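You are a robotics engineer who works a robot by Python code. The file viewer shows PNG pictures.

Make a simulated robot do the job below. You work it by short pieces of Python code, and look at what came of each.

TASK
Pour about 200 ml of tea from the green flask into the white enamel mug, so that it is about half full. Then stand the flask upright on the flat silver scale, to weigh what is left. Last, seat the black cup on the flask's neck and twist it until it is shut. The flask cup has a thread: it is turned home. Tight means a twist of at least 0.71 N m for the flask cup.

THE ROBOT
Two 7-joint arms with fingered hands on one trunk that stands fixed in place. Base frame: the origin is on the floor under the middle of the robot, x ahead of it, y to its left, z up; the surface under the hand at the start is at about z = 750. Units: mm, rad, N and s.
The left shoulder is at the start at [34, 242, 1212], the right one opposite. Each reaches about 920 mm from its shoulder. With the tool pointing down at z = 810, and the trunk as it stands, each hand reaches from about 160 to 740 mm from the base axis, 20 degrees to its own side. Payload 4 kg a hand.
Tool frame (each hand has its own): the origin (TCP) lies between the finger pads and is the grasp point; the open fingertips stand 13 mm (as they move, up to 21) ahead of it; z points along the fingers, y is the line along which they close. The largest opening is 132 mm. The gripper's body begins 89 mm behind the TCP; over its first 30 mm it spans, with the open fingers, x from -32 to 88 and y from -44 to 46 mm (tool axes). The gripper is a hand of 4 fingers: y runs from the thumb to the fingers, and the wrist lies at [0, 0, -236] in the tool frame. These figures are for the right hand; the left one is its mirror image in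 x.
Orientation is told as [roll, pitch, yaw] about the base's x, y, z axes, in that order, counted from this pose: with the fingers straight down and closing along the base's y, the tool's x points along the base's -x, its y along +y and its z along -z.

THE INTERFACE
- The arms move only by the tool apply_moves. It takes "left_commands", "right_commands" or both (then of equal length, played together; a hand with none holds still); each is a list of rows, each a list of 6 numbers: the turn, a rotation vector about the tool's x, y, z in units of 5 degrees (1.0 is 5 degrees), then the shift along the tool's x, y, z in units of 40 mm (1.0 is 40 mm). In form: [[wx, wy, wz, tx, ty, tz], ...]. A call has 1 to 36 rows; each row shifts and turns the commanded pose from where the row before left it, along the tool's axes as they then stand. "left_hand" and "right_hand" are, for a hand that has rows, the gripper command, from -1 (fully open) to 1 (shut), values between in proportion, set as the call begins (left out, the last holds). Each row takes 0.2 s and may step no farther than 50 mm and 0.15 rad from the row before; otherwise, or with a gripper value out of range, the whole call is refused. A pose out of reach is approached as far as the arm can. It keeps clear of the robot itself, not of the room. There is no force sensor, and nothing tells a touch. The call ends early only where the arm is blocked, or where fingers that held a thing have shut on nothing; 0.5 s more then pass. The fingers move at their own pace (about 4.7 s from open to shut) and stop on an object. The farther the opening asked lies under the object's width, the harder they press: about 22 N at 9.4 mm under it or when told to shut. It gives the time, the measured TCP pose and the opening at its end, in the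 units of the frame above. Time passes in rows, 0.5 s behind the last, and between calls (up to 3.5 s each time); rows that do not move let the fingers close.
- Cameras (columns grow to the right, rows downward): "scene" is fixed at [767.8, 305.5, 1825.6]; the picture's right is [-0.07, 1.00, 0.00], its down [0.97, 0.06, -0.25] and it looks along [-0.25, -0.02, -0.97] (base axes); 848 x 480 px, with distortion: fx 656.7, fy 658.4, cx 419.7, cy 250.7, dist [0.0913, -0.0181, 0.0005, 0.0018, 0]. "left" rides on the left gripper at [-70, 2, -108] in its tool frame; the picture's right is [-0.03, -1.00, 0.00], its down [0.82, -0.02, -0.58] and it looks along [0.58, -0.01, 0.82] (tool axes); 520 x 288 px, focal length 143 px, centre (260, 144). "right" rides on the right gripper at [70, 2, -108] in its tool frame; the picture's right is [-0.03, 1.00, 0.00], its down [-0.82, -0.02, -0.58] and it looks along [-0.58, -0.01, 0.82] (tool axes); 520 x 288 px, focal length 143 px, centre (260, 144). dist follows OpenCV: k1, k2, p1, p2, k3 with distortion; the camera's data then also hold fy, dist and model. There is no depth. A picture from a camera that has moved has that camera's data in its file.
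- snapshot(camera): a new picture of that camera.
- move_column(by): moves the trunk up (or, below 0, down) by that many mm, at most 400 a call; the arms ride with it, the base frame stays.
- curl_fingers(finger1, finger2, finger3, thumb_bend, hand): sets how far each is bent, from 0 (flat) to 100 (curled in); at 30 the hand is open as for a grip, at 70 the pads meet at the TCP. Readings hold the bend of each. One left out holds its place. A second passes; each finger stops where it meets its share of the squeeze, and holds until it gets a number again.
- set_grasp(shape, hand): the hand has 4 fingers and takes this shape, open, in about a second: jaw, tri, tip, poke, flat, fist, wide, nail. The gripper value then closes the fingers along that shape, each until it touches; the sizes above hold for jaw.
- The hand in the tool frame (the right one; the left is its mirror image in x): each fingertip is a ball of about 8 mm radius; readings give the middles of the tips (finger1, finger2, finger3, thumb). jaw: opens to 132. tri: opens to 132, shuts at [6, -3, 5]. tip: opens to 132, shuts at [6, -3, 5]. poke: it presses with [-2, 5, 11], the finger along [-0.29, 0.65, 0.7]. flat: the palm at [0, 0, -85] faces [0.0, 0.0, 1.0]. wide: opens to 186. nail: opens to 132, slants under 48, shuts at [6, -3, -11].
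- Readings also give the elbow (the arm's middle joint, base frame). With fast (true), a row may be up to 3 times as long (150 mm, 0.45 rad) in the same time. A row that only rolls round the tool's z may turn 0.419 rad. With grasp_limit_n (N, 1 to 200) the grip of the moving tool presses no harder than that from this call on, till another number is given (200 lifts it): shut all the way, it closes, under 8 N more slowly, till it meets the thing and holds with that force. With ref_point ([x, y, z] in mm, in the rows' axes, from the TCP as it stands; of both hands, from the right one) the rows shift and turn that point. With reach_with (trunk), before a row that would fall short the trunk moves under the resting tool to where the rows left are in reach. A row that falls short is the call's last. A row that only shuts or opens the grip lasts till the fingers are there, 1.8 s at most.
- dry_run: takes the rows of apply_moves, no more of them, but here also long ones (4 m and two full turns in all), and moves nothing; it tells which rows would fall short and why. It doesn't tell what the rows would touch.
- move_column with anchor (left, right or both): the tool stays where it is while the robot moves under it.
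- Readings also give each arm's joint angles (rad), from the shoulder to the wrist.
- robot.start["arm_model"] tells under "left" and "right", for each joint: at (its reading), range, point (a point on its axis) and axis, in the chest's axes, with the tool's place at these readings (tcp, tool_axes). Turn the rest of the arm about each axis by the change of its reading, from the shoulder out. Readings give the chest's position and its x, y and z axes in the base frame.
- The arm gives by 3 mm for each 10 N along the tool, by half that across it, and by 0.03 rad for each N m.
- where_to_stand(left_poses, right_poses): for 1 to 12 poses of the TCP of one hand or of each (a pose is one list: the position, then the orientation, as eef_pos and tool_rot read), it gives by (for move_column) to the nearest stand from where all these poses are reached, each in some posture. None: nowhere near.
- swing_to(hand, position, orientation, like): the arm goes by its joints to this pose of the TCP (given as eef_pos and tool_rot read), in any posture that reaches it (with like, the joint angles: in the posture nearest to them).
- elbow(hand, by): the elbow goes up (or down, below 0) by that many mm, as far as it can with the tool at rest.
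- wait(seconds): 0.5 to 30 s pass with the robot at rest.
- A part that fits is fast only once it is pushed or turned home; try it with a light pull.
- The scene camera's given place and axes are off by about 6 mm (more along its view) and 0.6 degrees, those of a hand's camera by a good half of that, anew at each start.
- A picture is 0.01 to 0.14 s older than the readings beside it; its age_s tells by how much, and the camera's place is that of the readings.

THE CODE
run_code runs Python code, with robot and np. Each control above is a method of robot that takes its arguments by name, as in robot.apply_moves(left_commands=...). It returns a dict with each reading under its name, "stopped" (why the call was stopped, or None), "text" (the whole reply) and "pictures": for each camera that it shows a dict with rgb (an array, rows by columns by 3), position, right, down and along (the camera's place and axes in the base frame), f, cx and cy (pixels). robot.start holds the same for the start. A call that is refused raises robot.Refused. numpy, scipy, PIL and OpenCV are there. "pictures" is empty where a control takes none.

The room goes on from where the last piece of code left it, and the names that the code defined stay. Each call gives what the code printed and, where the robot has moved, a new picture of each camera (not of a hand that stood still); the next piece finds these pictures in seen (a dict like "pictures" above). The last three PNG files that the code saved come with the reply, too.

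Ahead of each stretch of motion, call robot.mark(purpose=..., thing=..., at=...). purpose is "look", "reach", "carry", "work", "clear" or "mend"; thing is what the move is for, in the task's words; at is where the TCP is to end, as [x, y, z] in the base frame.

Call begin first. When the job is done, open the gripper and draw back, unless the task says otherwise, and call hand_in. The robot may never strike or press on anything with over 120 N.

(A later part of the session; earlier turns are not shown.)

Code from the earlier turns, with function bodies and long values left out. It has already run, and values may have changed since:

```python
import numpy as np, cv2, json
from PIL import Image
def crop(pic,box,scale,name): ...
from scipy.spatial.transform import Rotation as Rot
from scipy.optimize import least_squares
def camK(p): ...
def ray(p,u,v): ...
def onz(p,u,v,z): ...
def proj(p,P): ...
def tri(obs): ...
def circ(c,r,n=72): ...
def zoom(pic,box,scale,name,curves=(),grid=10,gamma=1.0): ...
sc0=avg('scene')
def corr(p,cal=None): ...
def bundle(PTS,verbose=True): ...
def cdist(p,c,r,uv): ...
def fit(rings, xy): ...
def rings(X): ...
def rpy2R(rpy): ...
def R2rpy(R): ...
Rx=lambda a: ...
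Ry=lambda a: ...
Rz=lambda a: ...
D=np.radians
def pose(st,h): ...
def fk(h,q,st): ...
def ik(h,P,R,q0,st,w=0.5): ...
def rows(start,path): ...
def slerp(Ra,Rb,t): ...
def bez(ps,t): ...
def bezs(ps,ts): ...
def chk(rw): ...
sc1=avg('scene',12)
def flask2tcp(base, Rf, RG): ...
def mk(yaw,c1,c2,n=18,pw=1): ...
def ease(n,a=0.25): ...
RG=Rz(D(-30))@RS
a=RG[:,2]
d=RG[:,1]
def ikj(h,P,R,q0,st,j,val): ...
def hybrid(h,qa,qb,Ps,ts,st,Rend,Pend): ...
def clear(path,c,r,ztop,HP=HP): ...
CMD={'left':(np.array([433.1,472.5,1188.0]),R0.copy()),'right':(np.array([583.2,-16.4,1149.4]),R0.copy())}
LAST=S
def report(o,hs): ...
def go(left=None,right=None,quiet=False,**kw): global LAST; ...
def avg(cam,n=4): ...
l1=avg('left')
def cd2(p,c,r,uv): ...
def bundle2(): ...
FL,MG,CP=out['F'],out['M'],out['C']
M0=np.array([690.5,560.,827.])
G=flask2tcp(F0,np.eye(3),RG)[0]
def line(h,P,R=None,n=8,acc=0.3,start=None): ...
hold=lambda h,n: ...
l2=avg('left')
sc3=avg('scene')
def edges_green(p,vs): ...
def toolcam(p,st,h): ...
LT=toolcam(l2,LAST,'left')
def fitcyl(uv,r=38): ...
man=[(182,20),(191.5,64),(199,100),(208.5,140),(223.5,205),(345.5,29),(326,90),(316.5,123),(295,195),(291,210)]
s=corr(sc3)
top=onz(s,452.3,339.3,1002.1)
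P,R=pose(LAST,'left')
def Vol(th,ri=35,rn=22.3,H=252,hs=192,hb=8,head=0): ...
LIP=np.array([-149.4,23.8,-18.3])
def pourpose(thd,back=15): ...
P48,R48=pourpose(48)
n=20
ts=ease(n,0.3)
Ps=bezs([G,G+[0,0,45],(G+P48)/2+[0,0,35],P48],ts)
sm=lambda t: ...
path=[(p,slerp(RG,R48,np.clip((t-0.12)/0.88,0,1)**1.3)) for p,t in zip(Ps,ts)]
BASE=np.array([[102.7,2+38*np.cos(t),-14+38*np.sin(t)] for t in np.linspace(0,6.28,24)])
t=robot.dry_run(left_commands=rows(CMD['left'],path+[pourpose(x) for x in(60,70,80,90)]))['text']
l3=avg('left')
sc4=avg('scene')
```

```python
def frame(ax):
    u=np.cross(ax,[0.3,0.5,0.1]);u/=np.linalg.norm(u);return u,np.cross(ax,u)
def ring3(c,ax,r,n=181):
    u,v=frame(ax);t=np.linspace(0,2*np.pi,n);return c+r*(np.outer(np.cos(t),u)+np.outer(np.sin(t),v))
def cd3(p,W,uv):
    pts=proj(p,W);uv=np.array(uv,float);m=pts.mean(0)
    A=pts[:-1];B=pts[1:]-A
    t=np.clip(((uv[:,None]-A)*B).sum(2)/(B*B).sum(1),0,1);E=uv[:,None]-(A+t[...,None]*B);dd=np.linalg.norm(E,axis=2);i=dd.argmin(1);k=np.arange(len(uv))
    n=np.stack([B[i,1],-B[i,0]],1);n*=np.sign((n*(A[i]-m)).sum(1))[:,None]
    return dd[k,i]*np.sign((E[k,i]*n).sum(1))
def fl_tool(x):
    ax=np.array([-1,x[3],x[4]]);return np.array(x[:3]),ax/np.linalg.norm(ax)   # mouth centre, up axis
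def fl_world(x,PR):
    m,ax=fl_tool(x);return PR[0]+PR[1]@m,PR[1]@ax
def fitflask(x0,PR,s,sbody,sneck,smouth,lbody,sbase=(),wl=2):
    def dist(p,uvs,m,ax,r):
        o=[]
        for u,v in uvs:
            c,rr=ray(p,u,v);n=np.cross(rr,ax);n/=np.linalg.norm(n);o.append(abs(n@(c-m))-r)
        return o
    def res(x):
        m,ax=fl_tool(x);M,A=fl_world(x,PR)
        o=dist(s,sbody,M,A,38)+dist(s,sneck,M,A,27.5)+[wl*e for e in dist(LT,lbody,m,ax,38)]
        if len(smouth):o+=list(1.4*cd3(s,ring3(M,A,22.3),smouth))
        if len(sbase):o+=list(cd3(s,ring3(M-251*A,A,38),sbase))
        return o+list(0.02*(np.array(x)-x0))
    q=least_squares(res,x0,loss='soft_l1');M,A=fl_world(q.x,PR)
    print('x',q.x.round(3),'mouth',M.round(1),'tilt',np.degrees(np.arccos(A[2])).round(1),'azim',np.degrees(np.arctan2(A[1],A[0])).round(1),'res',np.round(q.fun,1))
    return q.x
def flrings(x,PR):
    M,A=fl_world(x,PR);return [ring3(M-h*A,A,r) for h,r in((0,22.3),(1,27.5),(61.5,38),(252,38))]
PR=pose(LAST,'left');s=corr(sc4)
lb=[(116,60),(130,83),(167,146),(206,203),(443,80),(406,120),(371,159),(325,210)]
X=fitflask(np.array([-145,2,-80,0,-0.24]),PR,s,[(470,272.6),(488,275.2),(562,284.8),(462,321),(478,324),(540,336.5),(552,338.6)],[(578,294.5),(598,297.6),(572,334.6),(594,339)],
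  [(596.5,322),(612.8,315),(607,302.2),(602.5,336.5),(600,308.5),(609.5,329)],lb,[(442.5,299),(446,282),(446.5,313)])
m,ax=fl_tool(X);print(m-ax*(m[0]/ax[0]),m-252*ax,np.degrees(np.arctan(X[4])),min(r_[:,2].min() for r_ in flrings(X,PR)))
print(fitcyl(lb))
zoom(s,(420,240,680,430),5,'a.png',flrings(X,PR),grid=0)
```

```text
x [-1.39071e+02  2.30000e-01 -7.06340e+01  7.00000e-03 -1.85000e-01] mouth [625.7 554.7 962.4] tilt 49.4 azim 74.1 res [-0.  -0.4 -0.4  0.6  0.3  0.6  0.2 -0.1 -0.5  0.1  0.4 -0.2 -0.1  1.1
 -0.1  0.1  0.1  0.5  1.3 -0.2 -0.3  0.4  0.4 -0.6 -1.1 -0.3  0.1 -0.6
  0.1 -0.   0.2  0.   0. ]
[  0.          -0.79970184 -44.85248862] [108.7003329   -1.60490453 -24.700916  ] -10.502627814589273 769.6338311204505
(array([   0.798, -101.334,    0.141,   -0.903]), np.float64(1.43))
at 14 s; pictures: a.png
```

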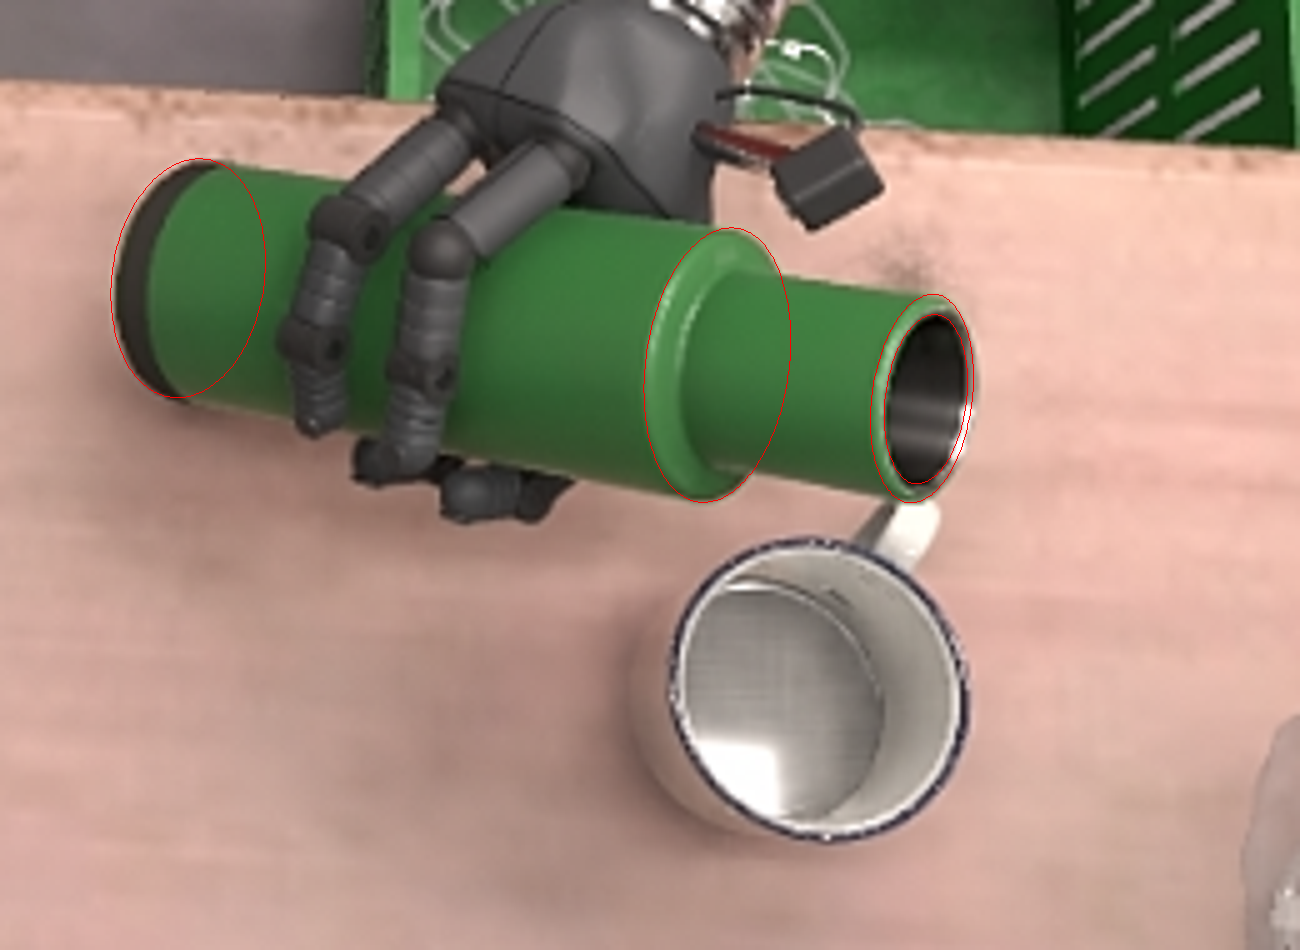

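```python
from scipy.optimize import brentq
KN=np.array([[x,y,-45] for x in(-18,18) for y in(-58,58)]+[[x,y,z] for x in(-25,25) for y in(-36,36) for z in(-90,-130)])
def pourpose(tilt,back=14):
    m,ax=fl_tool(X)
    Rf=lambda r_:Rot.from_rotvec(-a*r_).as_matrix()@RG
    R=Rf(brentq(lambda r_:(Rf(r_)@ax)[2]-np.cos(D(tilt)),0.05,2.2))
    A=R@ax;dn=np.array([0,0,-1.])+A*A[2];dn/=np.linalg.norm(dn);hz=np.array([A[0],A[1],0]);hz/=np.linalg.norm(hz)
    lip=R@m+22.3*dn
    P=M0-back*hz-lip
    P[2]=max(846-lip[2],767-(R@m-252*A+38*dn)[2],767+11-(KN@R.T)[:,2].min())
    return P,R
def tiltpath(t0,t1,n,acc=0.3):
    e0=CMD['left'][0]-pourpose(t0)[0];out=[]
    for t in ease(n,acc):
        P,R=pourpose(t0+(t1-t0)*t);out.append((P+e0*(1-sm(t*1.6)),R))
    return out
path=tiltpath(49.2,68,14);chk(rows(CMD['left'],path));print(path[-1][0])
t=robot.dry_run(left_commands=rows(CMD['left'],path+[pourpose(x) for x in(75,82,90)]))['text'];print(t)
def view():
    global scN,lN
    scN=avg('scene');lN=avg('left',2);PR=pose(LAST,'left')
    zoom(corr(scN),(420,270,640,425),6,'a.png',flrings(X,PR),grid=10)
    print(LAST['left_fingertips'])
if t.startswith('every'):
    robot.mark(purpose='work',thing='pour tea from the green flask into the white enamel mug',at=pourpose(82)[0].tolist())
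    o=go(left=path);TILT=68;view()
```

```text
rows 14 max step 14.1 max turn 0.034
[680.3803294  392.41431512 842.91065768]
every row is in reach
left fingertips at the last pose, as now bent (base frame): [[687.0, 407.0, 856.0], [670.0, 375.0, 853.0], [669.0, 375.0, 886.0], [687.0, 406.0, 889.0]]
left t 17.5 stop None pos [681.7 394.  845.1] dP [1.3 1.6 2.2] dR [-0.0008 -0.0008 -0.0017] w 34.1 q [1.199, 0.845, -2.143, 0.951, -1.834, -0.976, -0.028]
[[-18.0, 14.1, 1.4], [17.7, 16.0, 1.3], [16.7, -16.6, 0.6], [-18.3, -18.4, 1.3]]
at 18 s; pictures: scene, left, a.png
```

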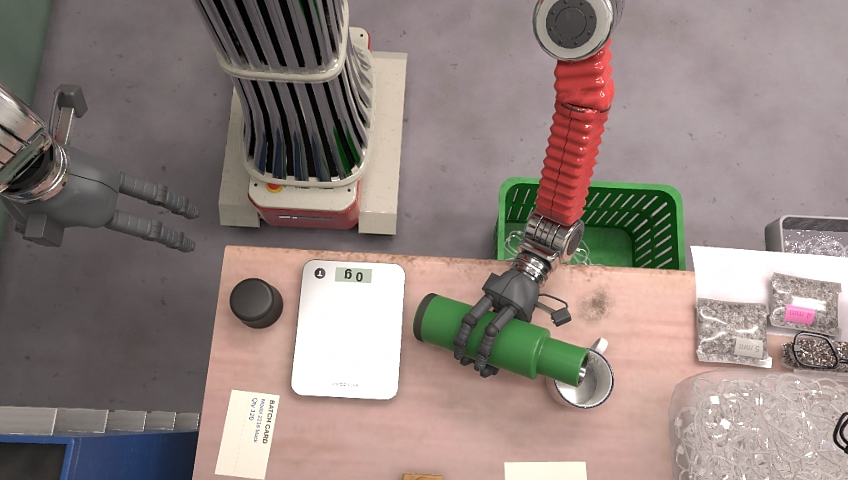

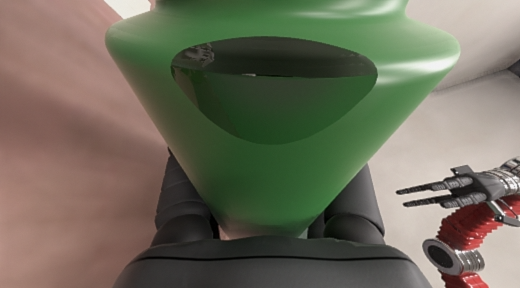

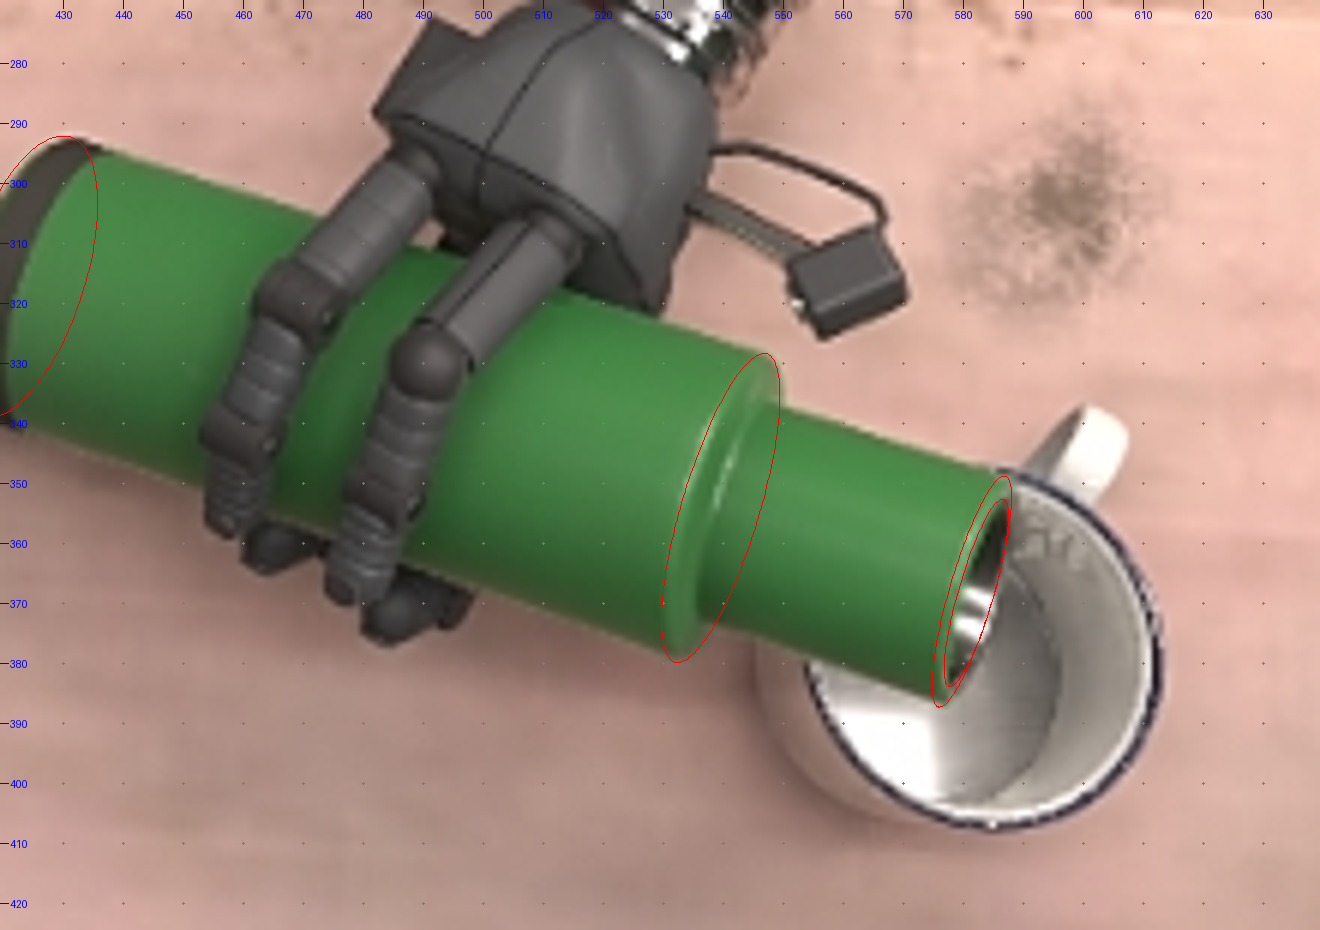

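```python
def floorcol(p): return np.asarray(p['rgb'],float)[386:396,582:590].mean((0,1))
ref=floorcol(scN);print(ref)
for t1 in(74,77.3,79.8,82):
    o=go(left=tiltpath(TILT,t1,7 if t1<75 else 5));TILT=t1
    c=floorcol(avg('scene',1));print(t1,c)
    if c[2]/c[0]<ref[2]/ref[0]-0.06 or c.sum()<0.8*ref.sum():break
view()
```

```text
[142.846875 135.434375 128.89375 ]
left t 19.7 stop None pos [678.9 391.5 840.9] dP [0.4 1.3 2.2] dR [-0.0006  0.0001 -0.0023] w 33.7 q [1.189, 0.84, -2.143, 0.948, -1.829, -0.984, 0.072]
74 [142.7375 135.6625 129.3   ]
left t 22.1 stop None pos [677.9 391.3 840.6] dP [0.1 1.7 2. ] dR [ 0.002   0.0053 -0.0019] w 33.8 q [1.192, 0.84, -2.147, 0.951, -1.829, -0.977, 0.133]
77.3 [141.8125 134.55   128.1375]
left t 24.4 stop None pos [679.  390.1 844.9] dP [1.6 0.7 2.8] dR [-0.0018  0.0019 -0.002 ] w 34.3 q [1.201, 0.85, -2.145, 0.97, -1.827, -0.974, 0.168]
79.8 [131.6625  92.5375  54.1875]
[[-17.8, 15.7, 1.4], [18.6, 17.0, 1.1], [16.7, -16.6, 0.6], [-18.3, -18.4, 1.3]]
at 28 s; pictures: scene, left, a.png
```

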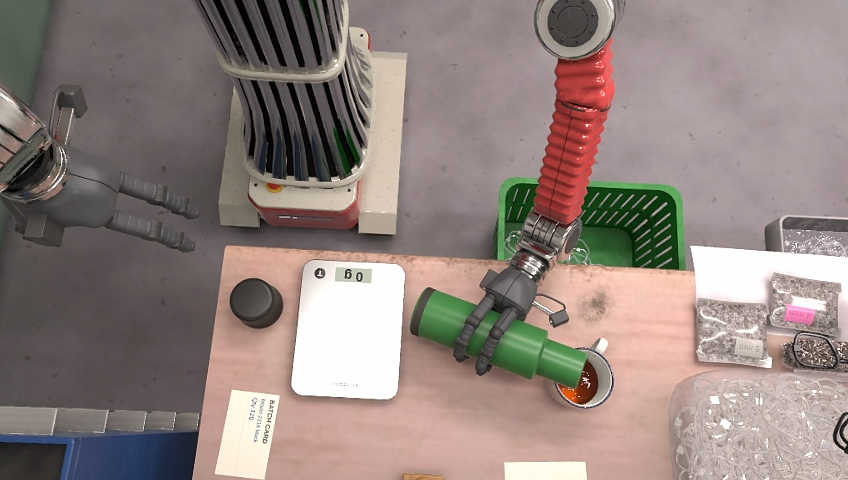

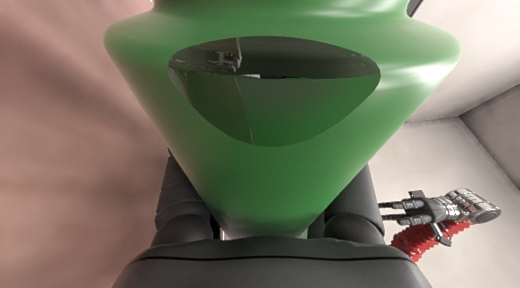

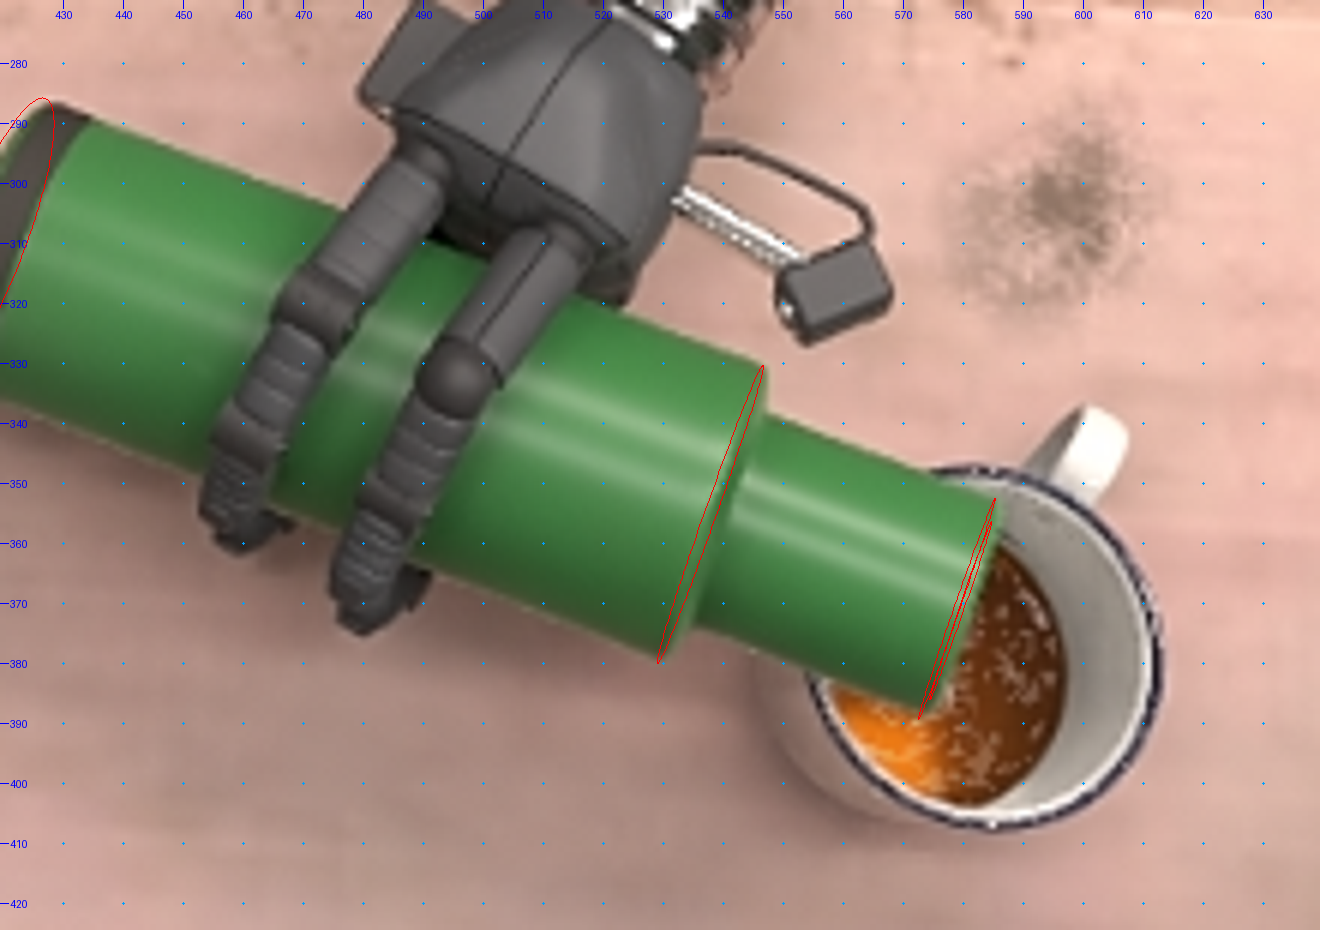

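```python
L1=corr(l1);s=corr(sc0)
for uv in[(56,191.5),(65,198.5),(76,207.5),(138,145)]:
    c,rr=ray(L1,*uv);t=((MG[:2]-c[:2])@rr[:2])/(rr[:2]@rr[:2]);Pn=c+t*rr;print('outer',np.linalg.norm(Pn[:2]-MG[:2]).round(1),Pn[2].round())
def res(x): return np.r_[cd2(L1,[MG[0],MG[1],x[1]],x[0],[(32.7,170),(128.3,141),(110,133.5),(70,142.3),(45,155)]),cd2(s,[MG[0],MG[1],x[1]],x[0],[(609.6,380),(556.8,376),(582,350.6),(585,403.9)])]
print(least_squares(res,[40,823]).x)
def level(p,r0_=38.4,r1_=40.3,show=False):
    q=corr(p);A=np.asarray(p['rgb'],np.float32);zs=np.arange(745,818,0.5);out=[]
    for ph in np.radians(np.arange(60,125,5)):
        rr=r0_+(r1_-r0_)*(zs-753.3)/70
        uv=proj(q,np.stack([MG[0]+rr*np.cos(ph),MG[1]+rr*np.sin(ph),zs],1)).astype(np.float32)
        b=cv2.remap(A,uv[None,:,0],uv[None,:,1],cv2.INTER_LINEAR)[0][:,2]
        lo=np.percentile(b,3);i=len(zs)-1
        while i>0 and b[i]>lo+30:i-=1
        hi=b[min(i+18,len(zs)-1)];lo=b[max(i-16,0):i+1].min();th=(hi+lo)/2;j=min(i+18,len(zs)-1)
        while j>0 and b[j]>th:j-=1
        out.append(zs[j]+.25)
    z=np.median(out);h=z-753.3;rm=r0_+(r1_-r0_)*h/140
    if show:print(np.round(out))
    return round(z,1),round(np.pi*rm*rm*h/1000)
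print(level(scN,show=True));p=avg('scene');print(level(p,show=True))
zoom(corr(p),(545,340,625,415),12,'a.png',[circ([MG[0],MG[1],z],38.4+1.9*(z-753.3)/70) for z in(753.3,795)],grid=10)
```

```text
outer 40.1 798.0
outer 40.2 785.0
outer 40.4 768.0
outer 40.2 810.0
[ 38.22850154 824.64063288]
[760. 761. 761. 760. 760. 760. 760. 760. 759. 760. 760. 760. 759.]
(np.float64(759.8), 30)
[767. 767. 764. 765. 766. 766. 766. 765. 765. 765. 765. 765. 765.]
(np.float64(765.2), 56)
at 34 s; pictures: a.png
```

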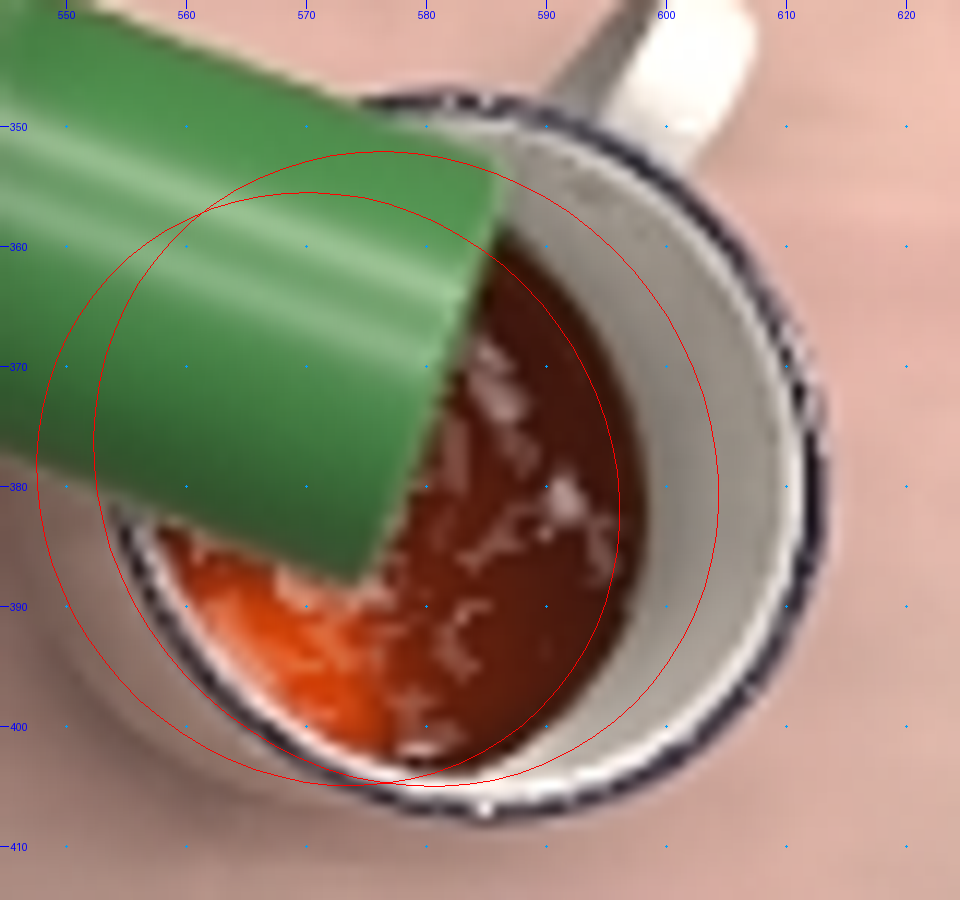

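```python
lev=lambda n=1:level(avg('scene',n),38.4,38.3)
print(lev())
o=go(left=tiltpath(TILT,84.2,10));TILT=84.2
hist=[]
for i in range(40):
    z,v=lev();hist.append(v)
    rate=(hist[-1]-hist[-4])/3 if len(hist)>3 else 8
    if v+2*rate>=194:break
    if len(hist)>8 and hist[-1]-hist[-7]<6 and v<182 and TILT<87:
        print(hist);o=go(left=tiltpath(TILT,TILT+1,3));TILT+=1;hist=[]
o=go(left=tiltpath(TILT,70,8,0.2));TILT=70
print(hist)
view();print(level(scN,38.4,38.3,True))
```

```text
(np.float64(767.8), 67)
left t 41.0 stop None pos [679.  390.4 854.2] dP [1.9 0.8 1.1] dR [-0.0015  0.0041  0.0001] w 34.0 q [1.227, 0.874, -2.145, 1.016, -1.827, -0.953, 0.232]
left t 47.4 stop None pos [679.1 391.6 841.3] dP [-0.5  0.1  1.5] dR [-0.0007  0.0002 -0.0023] w 34.0 q [1.182, 0.841, -2.122, 0.944, -1.847, -0.976, 0.009]
[129, 146, 155, 166, 166, 178, 180, 185]
[[-17.8, 15.7, 1.4], [18.6, 17.0, 1.1], [16.7, -16.6, 0.6], [-18.3, -18.4, 1.3]]
[794. 793. 794. 793. 794. 794. 793. 788. 787. 787. 787. 793. 793.]
(np.float64(793.2), 185)
at 47 s; pictures: scene, left, a.png
```

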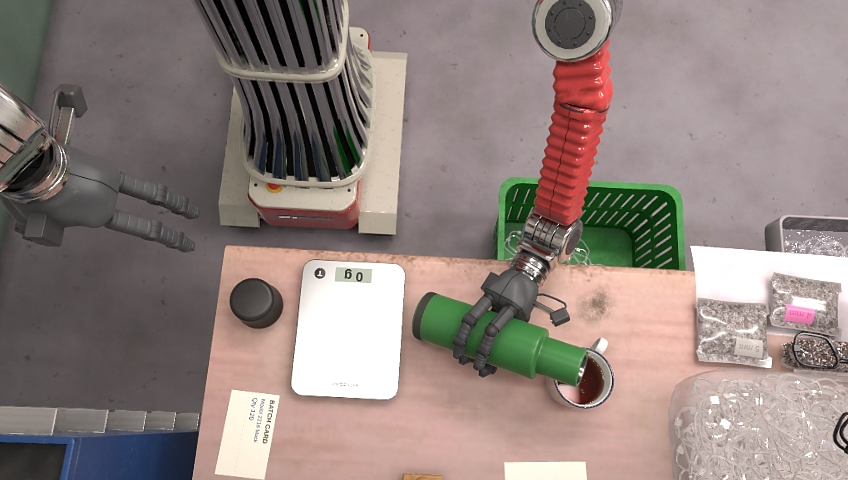

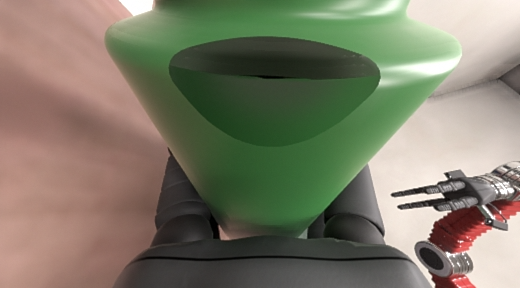

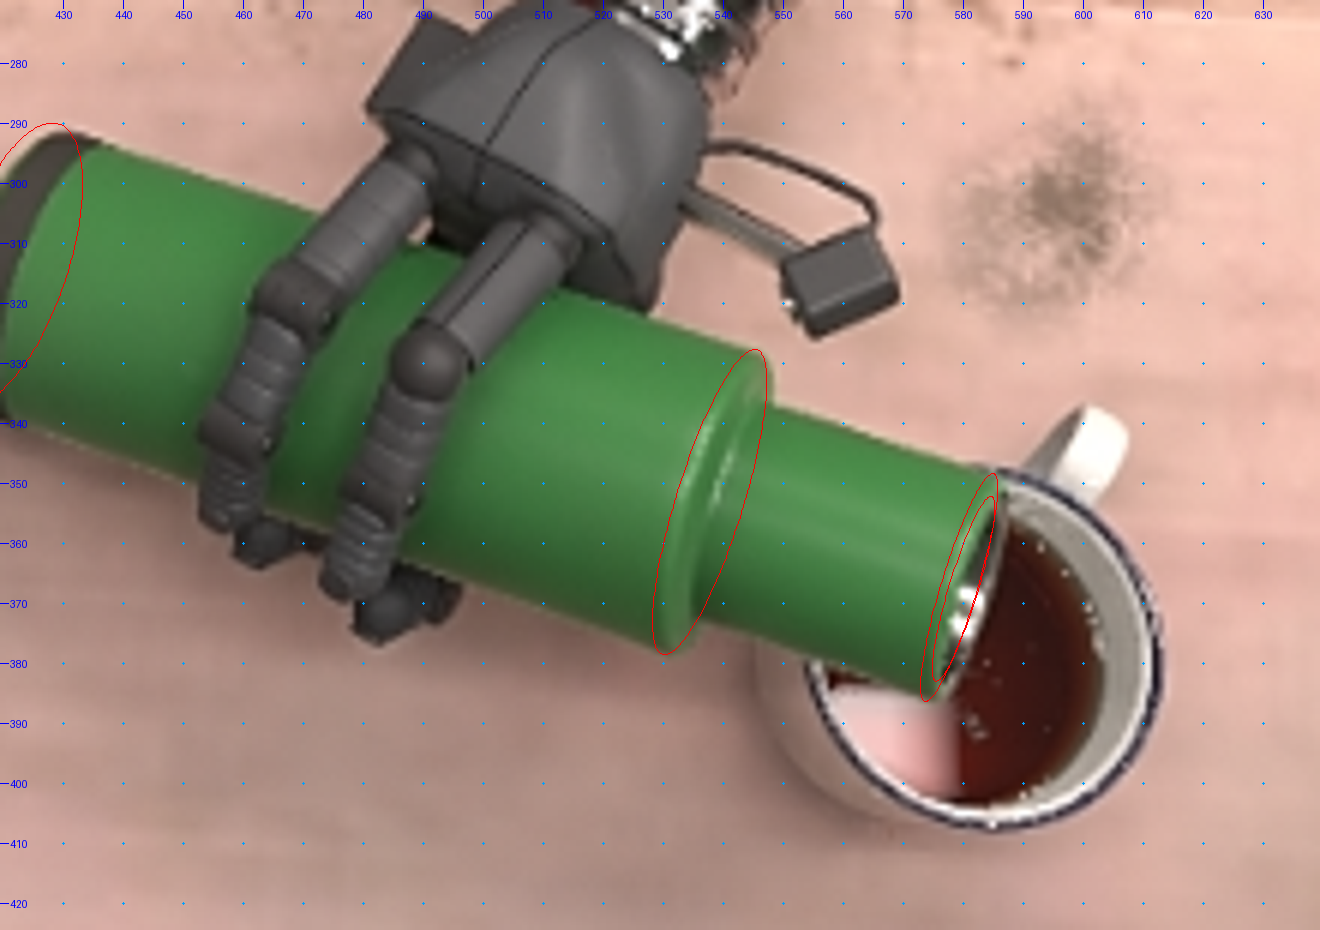

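```python
p=avg('scene',6);print(level(p,38.4,38.3,True))
zoom(corr(p),(575,345,620,412),16,'a.png',[circ([MG[0],MG[1],z],38.35) for z in(753.3,796.6,824.6)],grid=10)
A=np.asarray(p['rgb']);B=np.asarray(sc0['rgb'])
for v in(382,385):
    print(v,'now',[(u,A[v,u].round().astype(int).tolist()) for u in range(598,616)])
    print(v,'empty',[(u,int(B[v,u,1])) for u in range(592,616)])
for z in (752,754,790,796,826,828): print(z,proj(corr(p),circ([MG[0],MG[1],z],38.35))[:,0].max())
```

```text
[794. 794. 794. 793. 794. 794. 793. 788. 787. 787. 787. 793. 793.]
(np.float64(793.2), 185)
382 now [(598, [55, 23, 18]), (599, [62, 27, 20]), (600, [68, 31, 23]), (601, [72, 40, 28]), (602, [79, 54, 42]), (603, [79, 65, 53]), (604, [128, 119, 108]), (605, [152, 144, 134]), (606, [147, 139, 130]), (607, [152, 144, 135]), (608, [154, 146, 136]), (609, [153, 144, 135]), (610, [204, 196, 188]), (611, [230, 223, 222]), (612, [27, 20, 27]), (613, [111, 95, 102]), (614, [218, 188, 185]), (615, [223, 183, 174])]
382 empty [(592, 111), (593, 108), (594, 104), (595, 97), (596, 89), (597, 124), (598, 125), (599, 127), (600, 129), (601, 135), (602, 140), (603, 143), (604, 148), (605, 150), (606, 151), (607, 155), (608, 155), (609, 151), (610, 194), (611, 219), (612, 25), (613, 91), (614, 182), (615, 177)]
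385 now [(598, [55, 23, 18]), (599, [64, 28, 21]), (600, [68, 33, 24]), (601, [73, 43, 31]), (602, [78, 57, 44]), (603, [89, 77, 65]), (604, [139, 131, 122]), (605, [154, 146, 137]), (606, [149, 141, 132]), (607, [152, 144, 134]), (608, [148, 140, 130]), (609, [175, 166, 157]), (610, [224, 217, 211]), (611, [145, 139, 142]), (612, [49, 40, 50]), (613, [130, 110, 116]), (614, [226, 194, 189]), (615, [219, 180, 169])]
385 empty [(592, 111), (593, 106), (594, 102), (595, 99), (596, 100), (597, 126), (598, 127), (599, 129), (600, 133), (601, 138), (602, 142), (603, 148), (604, 151), (605, 153), (606, 153), (607, 154), (608, 151), (609, 169), (610, 211), (611, 137), (612, 43), (613, 108), (614, 187), (615, 175)]
752 595.8859182896794
754 596.2302056547735
790 602.6547316584191
796 603.7691675336206
826 609.5421273384679
828 609.9393458307904
at 47 s; pictures: a.png
```

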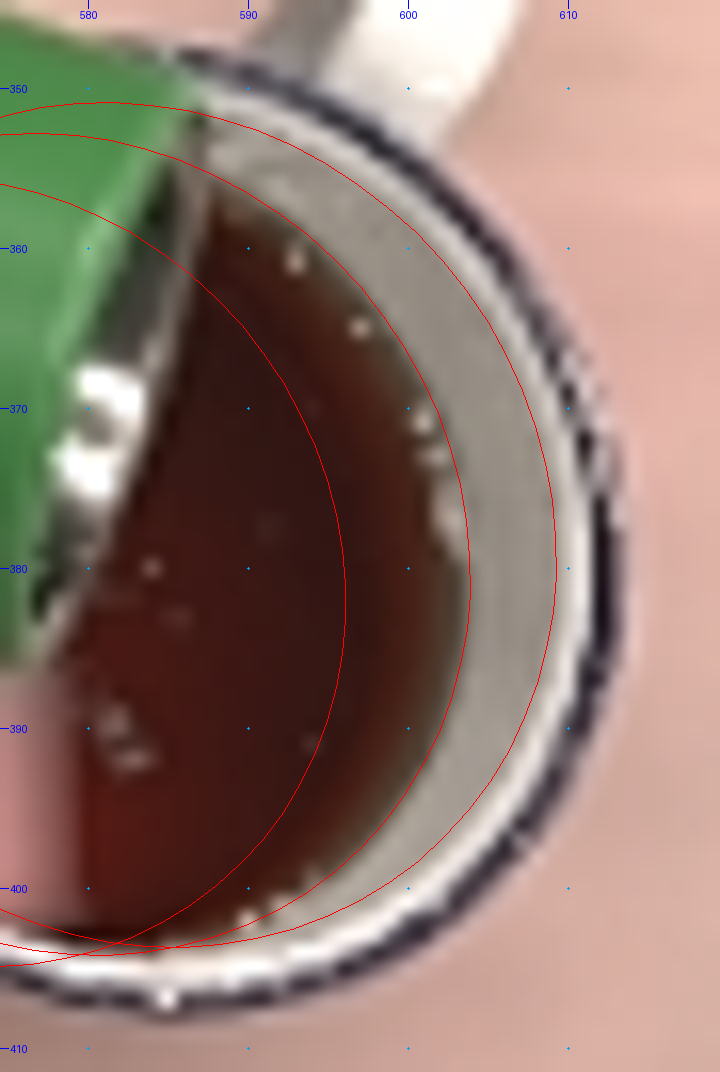

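```python
SC=np.array([635.,199.,768.5])
def uprightpose(base):
    m,ax=fl_tool(X);A=RG@ax;v=np.cross(A,[0,0,1.]);R=Rot.from_rotvec(v/np.linalg.norm(v)*np.arccos(A[2])).as_matrix()@RG
    return np.array(base)-R@(m-252*ax),R
PU,RU=uprightpose(SC+[0,0,18]);P0,Ra=CMD['left']
ts=ease(24,0.25)
Ps=bezs([P0,P0+[0,25,60],P0+[0,-20,85],PU+[0,20,30],PU],ts)
path=[(p,slerp(Ra,RU,np.sin(min(1,t/0.85)*np.pi/2))) for p,t in zip(Ps,ts)]
chk(rows(CMD['left'],path))
for PR in path[::2]:
    M,A=fl_world(X,PR);print(PR[0].round(),M.round(),round(np.degrees(np.arccos(min(1,A[2])))),(M-252*A).round(),round(flrings(X,PR)[3][:,2].min()))
t=robot.dry_run(left_commands=rows(CMD['left'],path+[uprightpose(SC)]))['text'];print(t)
if t.startswith('every'):
    robot.mark(purpose='carry',thing='green flask',at=uprightpose(SC)[0].tolist())
    o=go(left=path);print(o['left_fingertips'])
    scN=avg('scene');rN=avg('right');lN=avg('left',2);PR=pose(LAST,'left')
    zoom(corr(scN),(280,250,420,370),8,'a.png',flrings(X,PR),grid=10)
    zoom(corr(rN),(300,50,420,160),8,'b.png',flrings(X,PR),grid=10)
```

```text
rows 24 max step 15.0 max turn 0.118
[680. 392. 841.] [683. 540. 892.] 69 [607. 316. 803.] 767
[680. 395. 850.] [683. 538. 912.] 65 [608. 323. 804.] 770
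[680. 397. 870.] [680. 529. 953.] 55 [610. 334. 809.] 778
[679. 380. 893.] [ 674.  492. 1002.] 42 [615. 334. 815.] 789
[678. 353. 905.] [ 665.  441. 1033.] 30 [620. 325. 814.] 795
[678. 323. 910.] [ 656.  388. 1050.] 19 [626. 313. 812.] 800
[677. 293. 912.] [ 648.  338. 1059.] 10 [631. 297. 810.] 804
[676. 263. 912.] [ 641.  294. 1060.] 4 [634. 278. 809.] 806
[675. 233. 909.] [ 637.  256. 1058.] 1 [636. 254. 806.] 806
[674. 205. 903.] [ 636.  226. 1053.] 0 [636. 226. 801.] 801
[674. 186. 896.] [ 635.  208. 1046.] 0 [635. 208. 794.] 794
[674. 178. 890.] [ 635.  200. 1040.] 0 [635. 200. 788.] 788
every row is in reach
left fingertips at the last pose, as now bent (base frame): [[686.0, 190.0, 890.0], [681.0, 194.0, 855.0], [664.0, 164.0, 855.0], [669.0, 160.0, 890.0]]
left t 52.5 stop None pos [673.7 178.1 890.1] dP [0.1 0.4 1.2] dR [-0.0014  0.0036 -0.0011] w 34.3 q [1.318, 0.826, -1.946, 1.592, -1.051, -0.518, -2.217]
[[-17.8, 15.7, 1.4], [18.6, 17.0, 1.1], [16.7, -16.6, 0.6], [-19.2, -17.4, 1.1]]
at 53 s; pictures: scene, left, a.png, b.png
```

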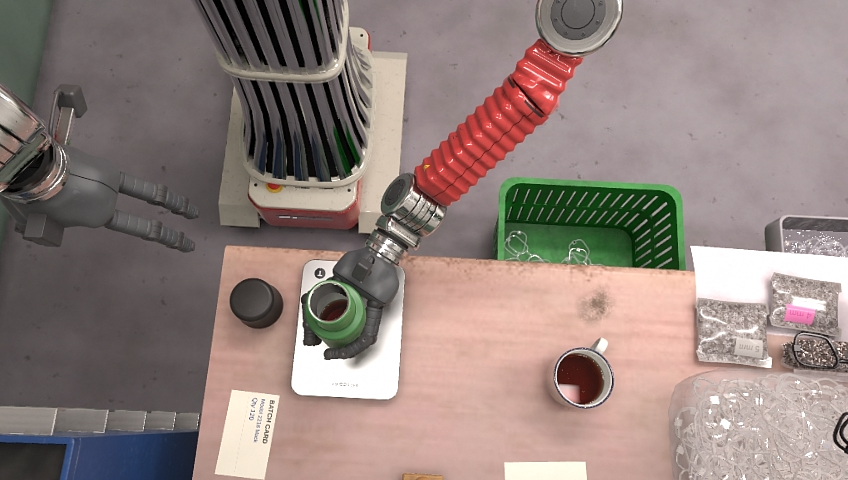

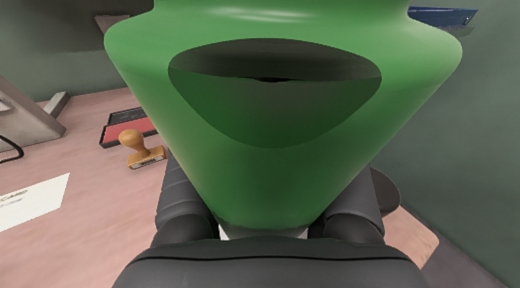

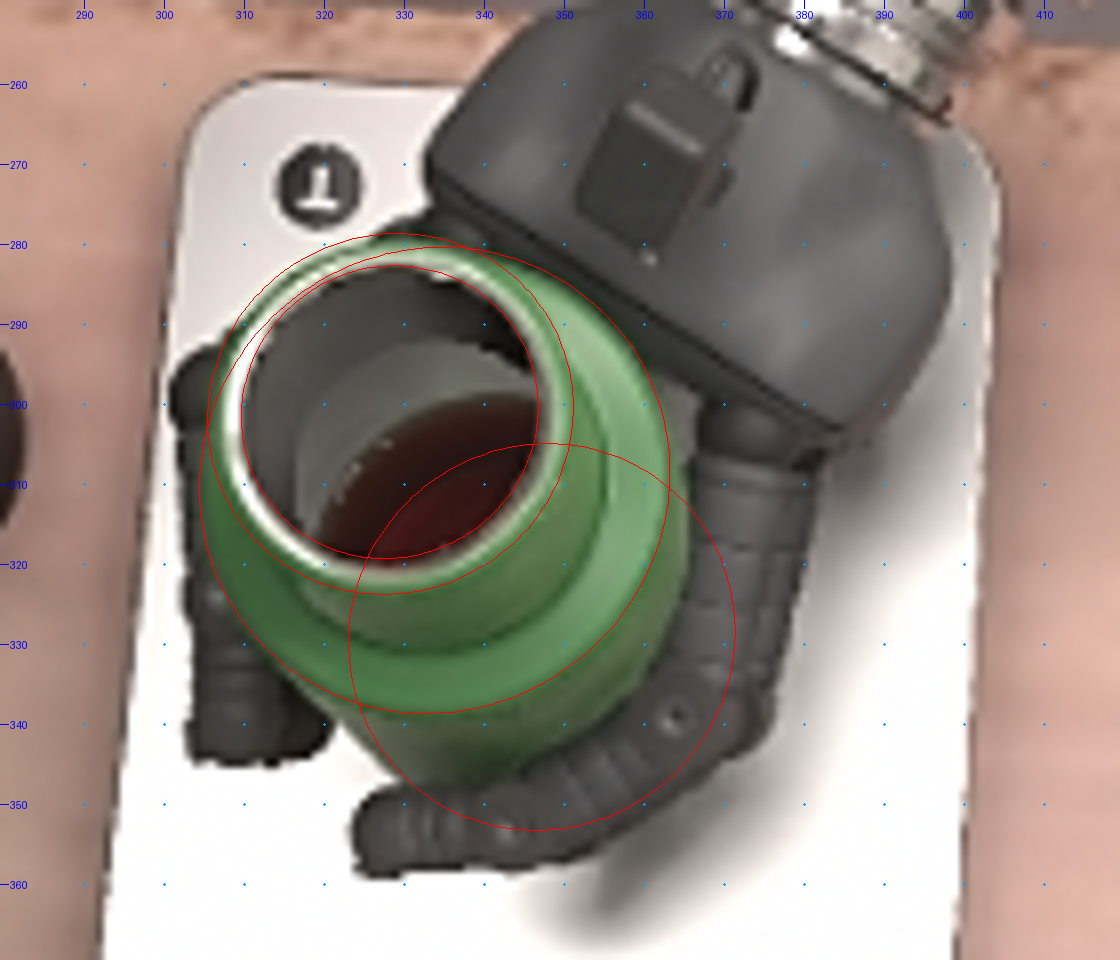

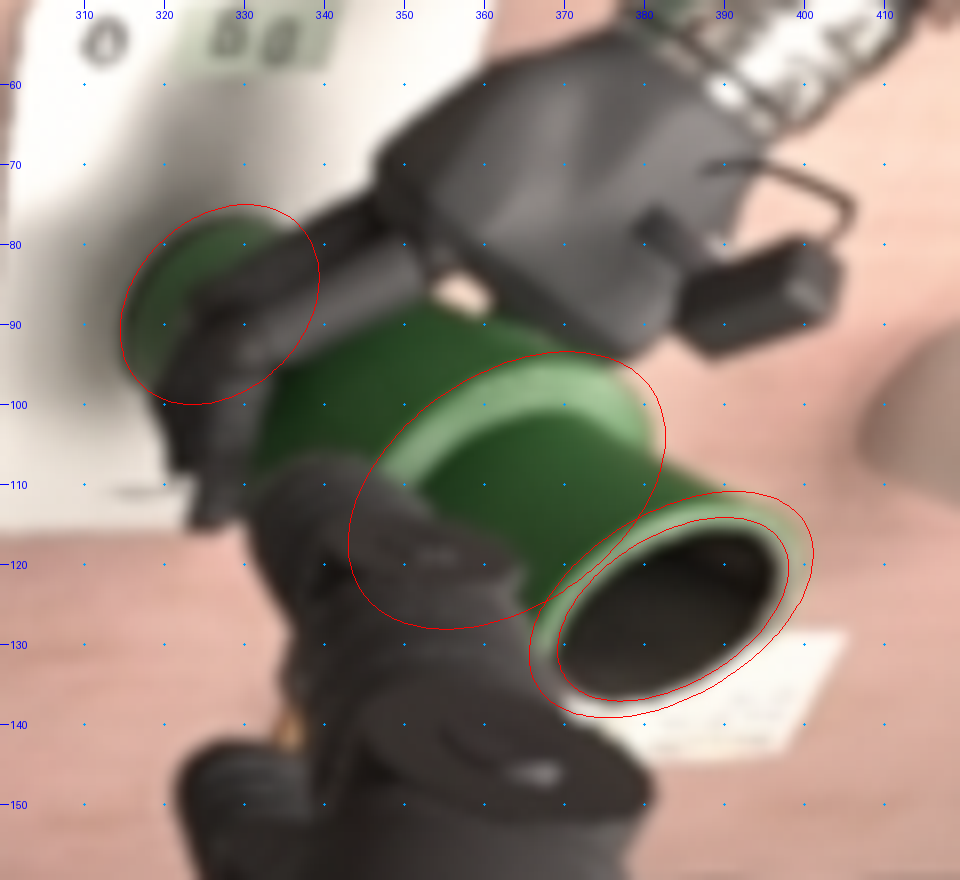

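```python
PS,_=uprightpose(SC+[0,0,-1.5])
o=go(left=line('left',PS,n=6,acc=0.5))
rN=avg('right',2);PR=pose(LAST,'left')
zoom(corr(rN),(295,35,415,150),8,'b.png',flrings(X,PR),grid=0)
```

```text
left t 54.0 stop None pos [673.5 177.2 870.8] dP [-0.1 -0.5  1.4] dR [-0.0012  0.0035 -0.0011] w 34.1 q [1.274, 0.801, -1.937, 1.545, -1.11, -0.532, -2.171]
at 54 s; pictures: scene, left, b.png
```

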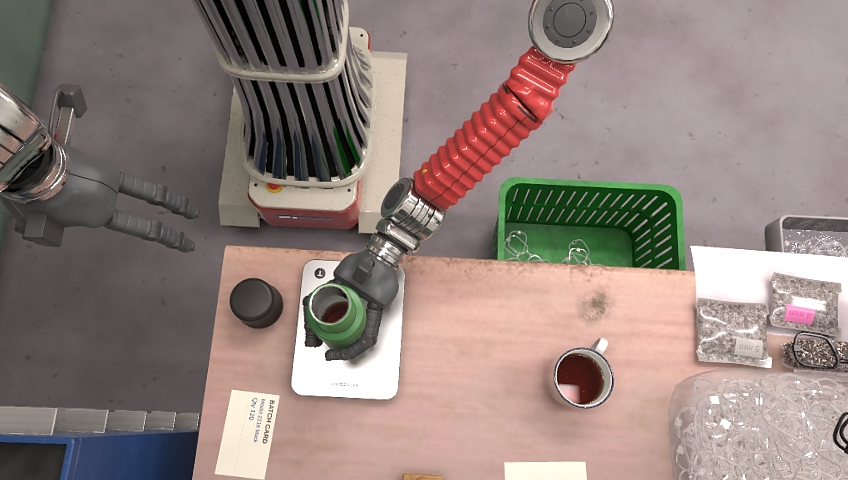

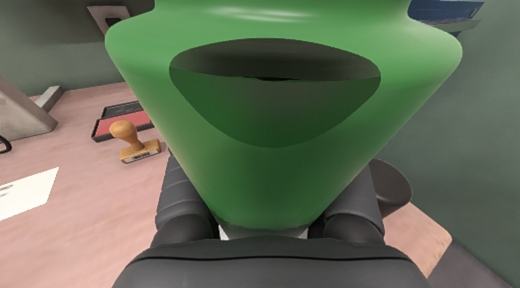

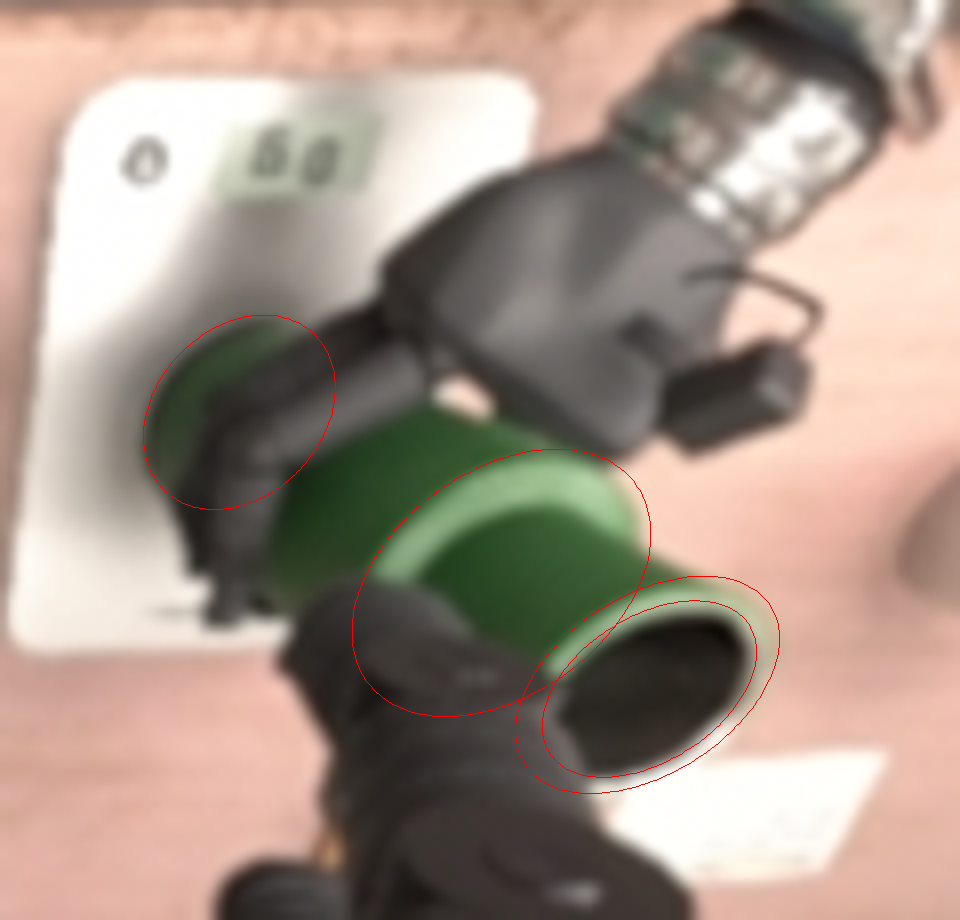

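```python
disp=lambda p:np.asarray(p['rgb'],float)[49:60,321:343].mean(2)
rN=avg('right',2);d0=disp(rN);ims=[zoom(rN,(310,42,352,66),12,None,grid=0)]
for i in range(3):
    o=go(left=line('left',CMD['left'][0]+[0,0,-2],n=2))
    rN=avg('right',2);e=disp(rN)-d0;ims.append(zoom(rN,(310,42,352,66),12,None,grid=0));print(e.std())
    if e.std()>9:break
Image.fromarray(np.vstack([np.array(i) for i in ims])).save('a.png')
```

```text
left t 54.7 stop None pos [672.8 177.8 869.4] dP [-0.8  0.1  2. ] dR [-0.0002  0.0041 -0.0012] w 34.1 q [1.272, 0.799, -1.936, 1.539, -1.114, -0.532, -2.168]
21.34269656696676
at 55 s; pictures: scene, a.png
```

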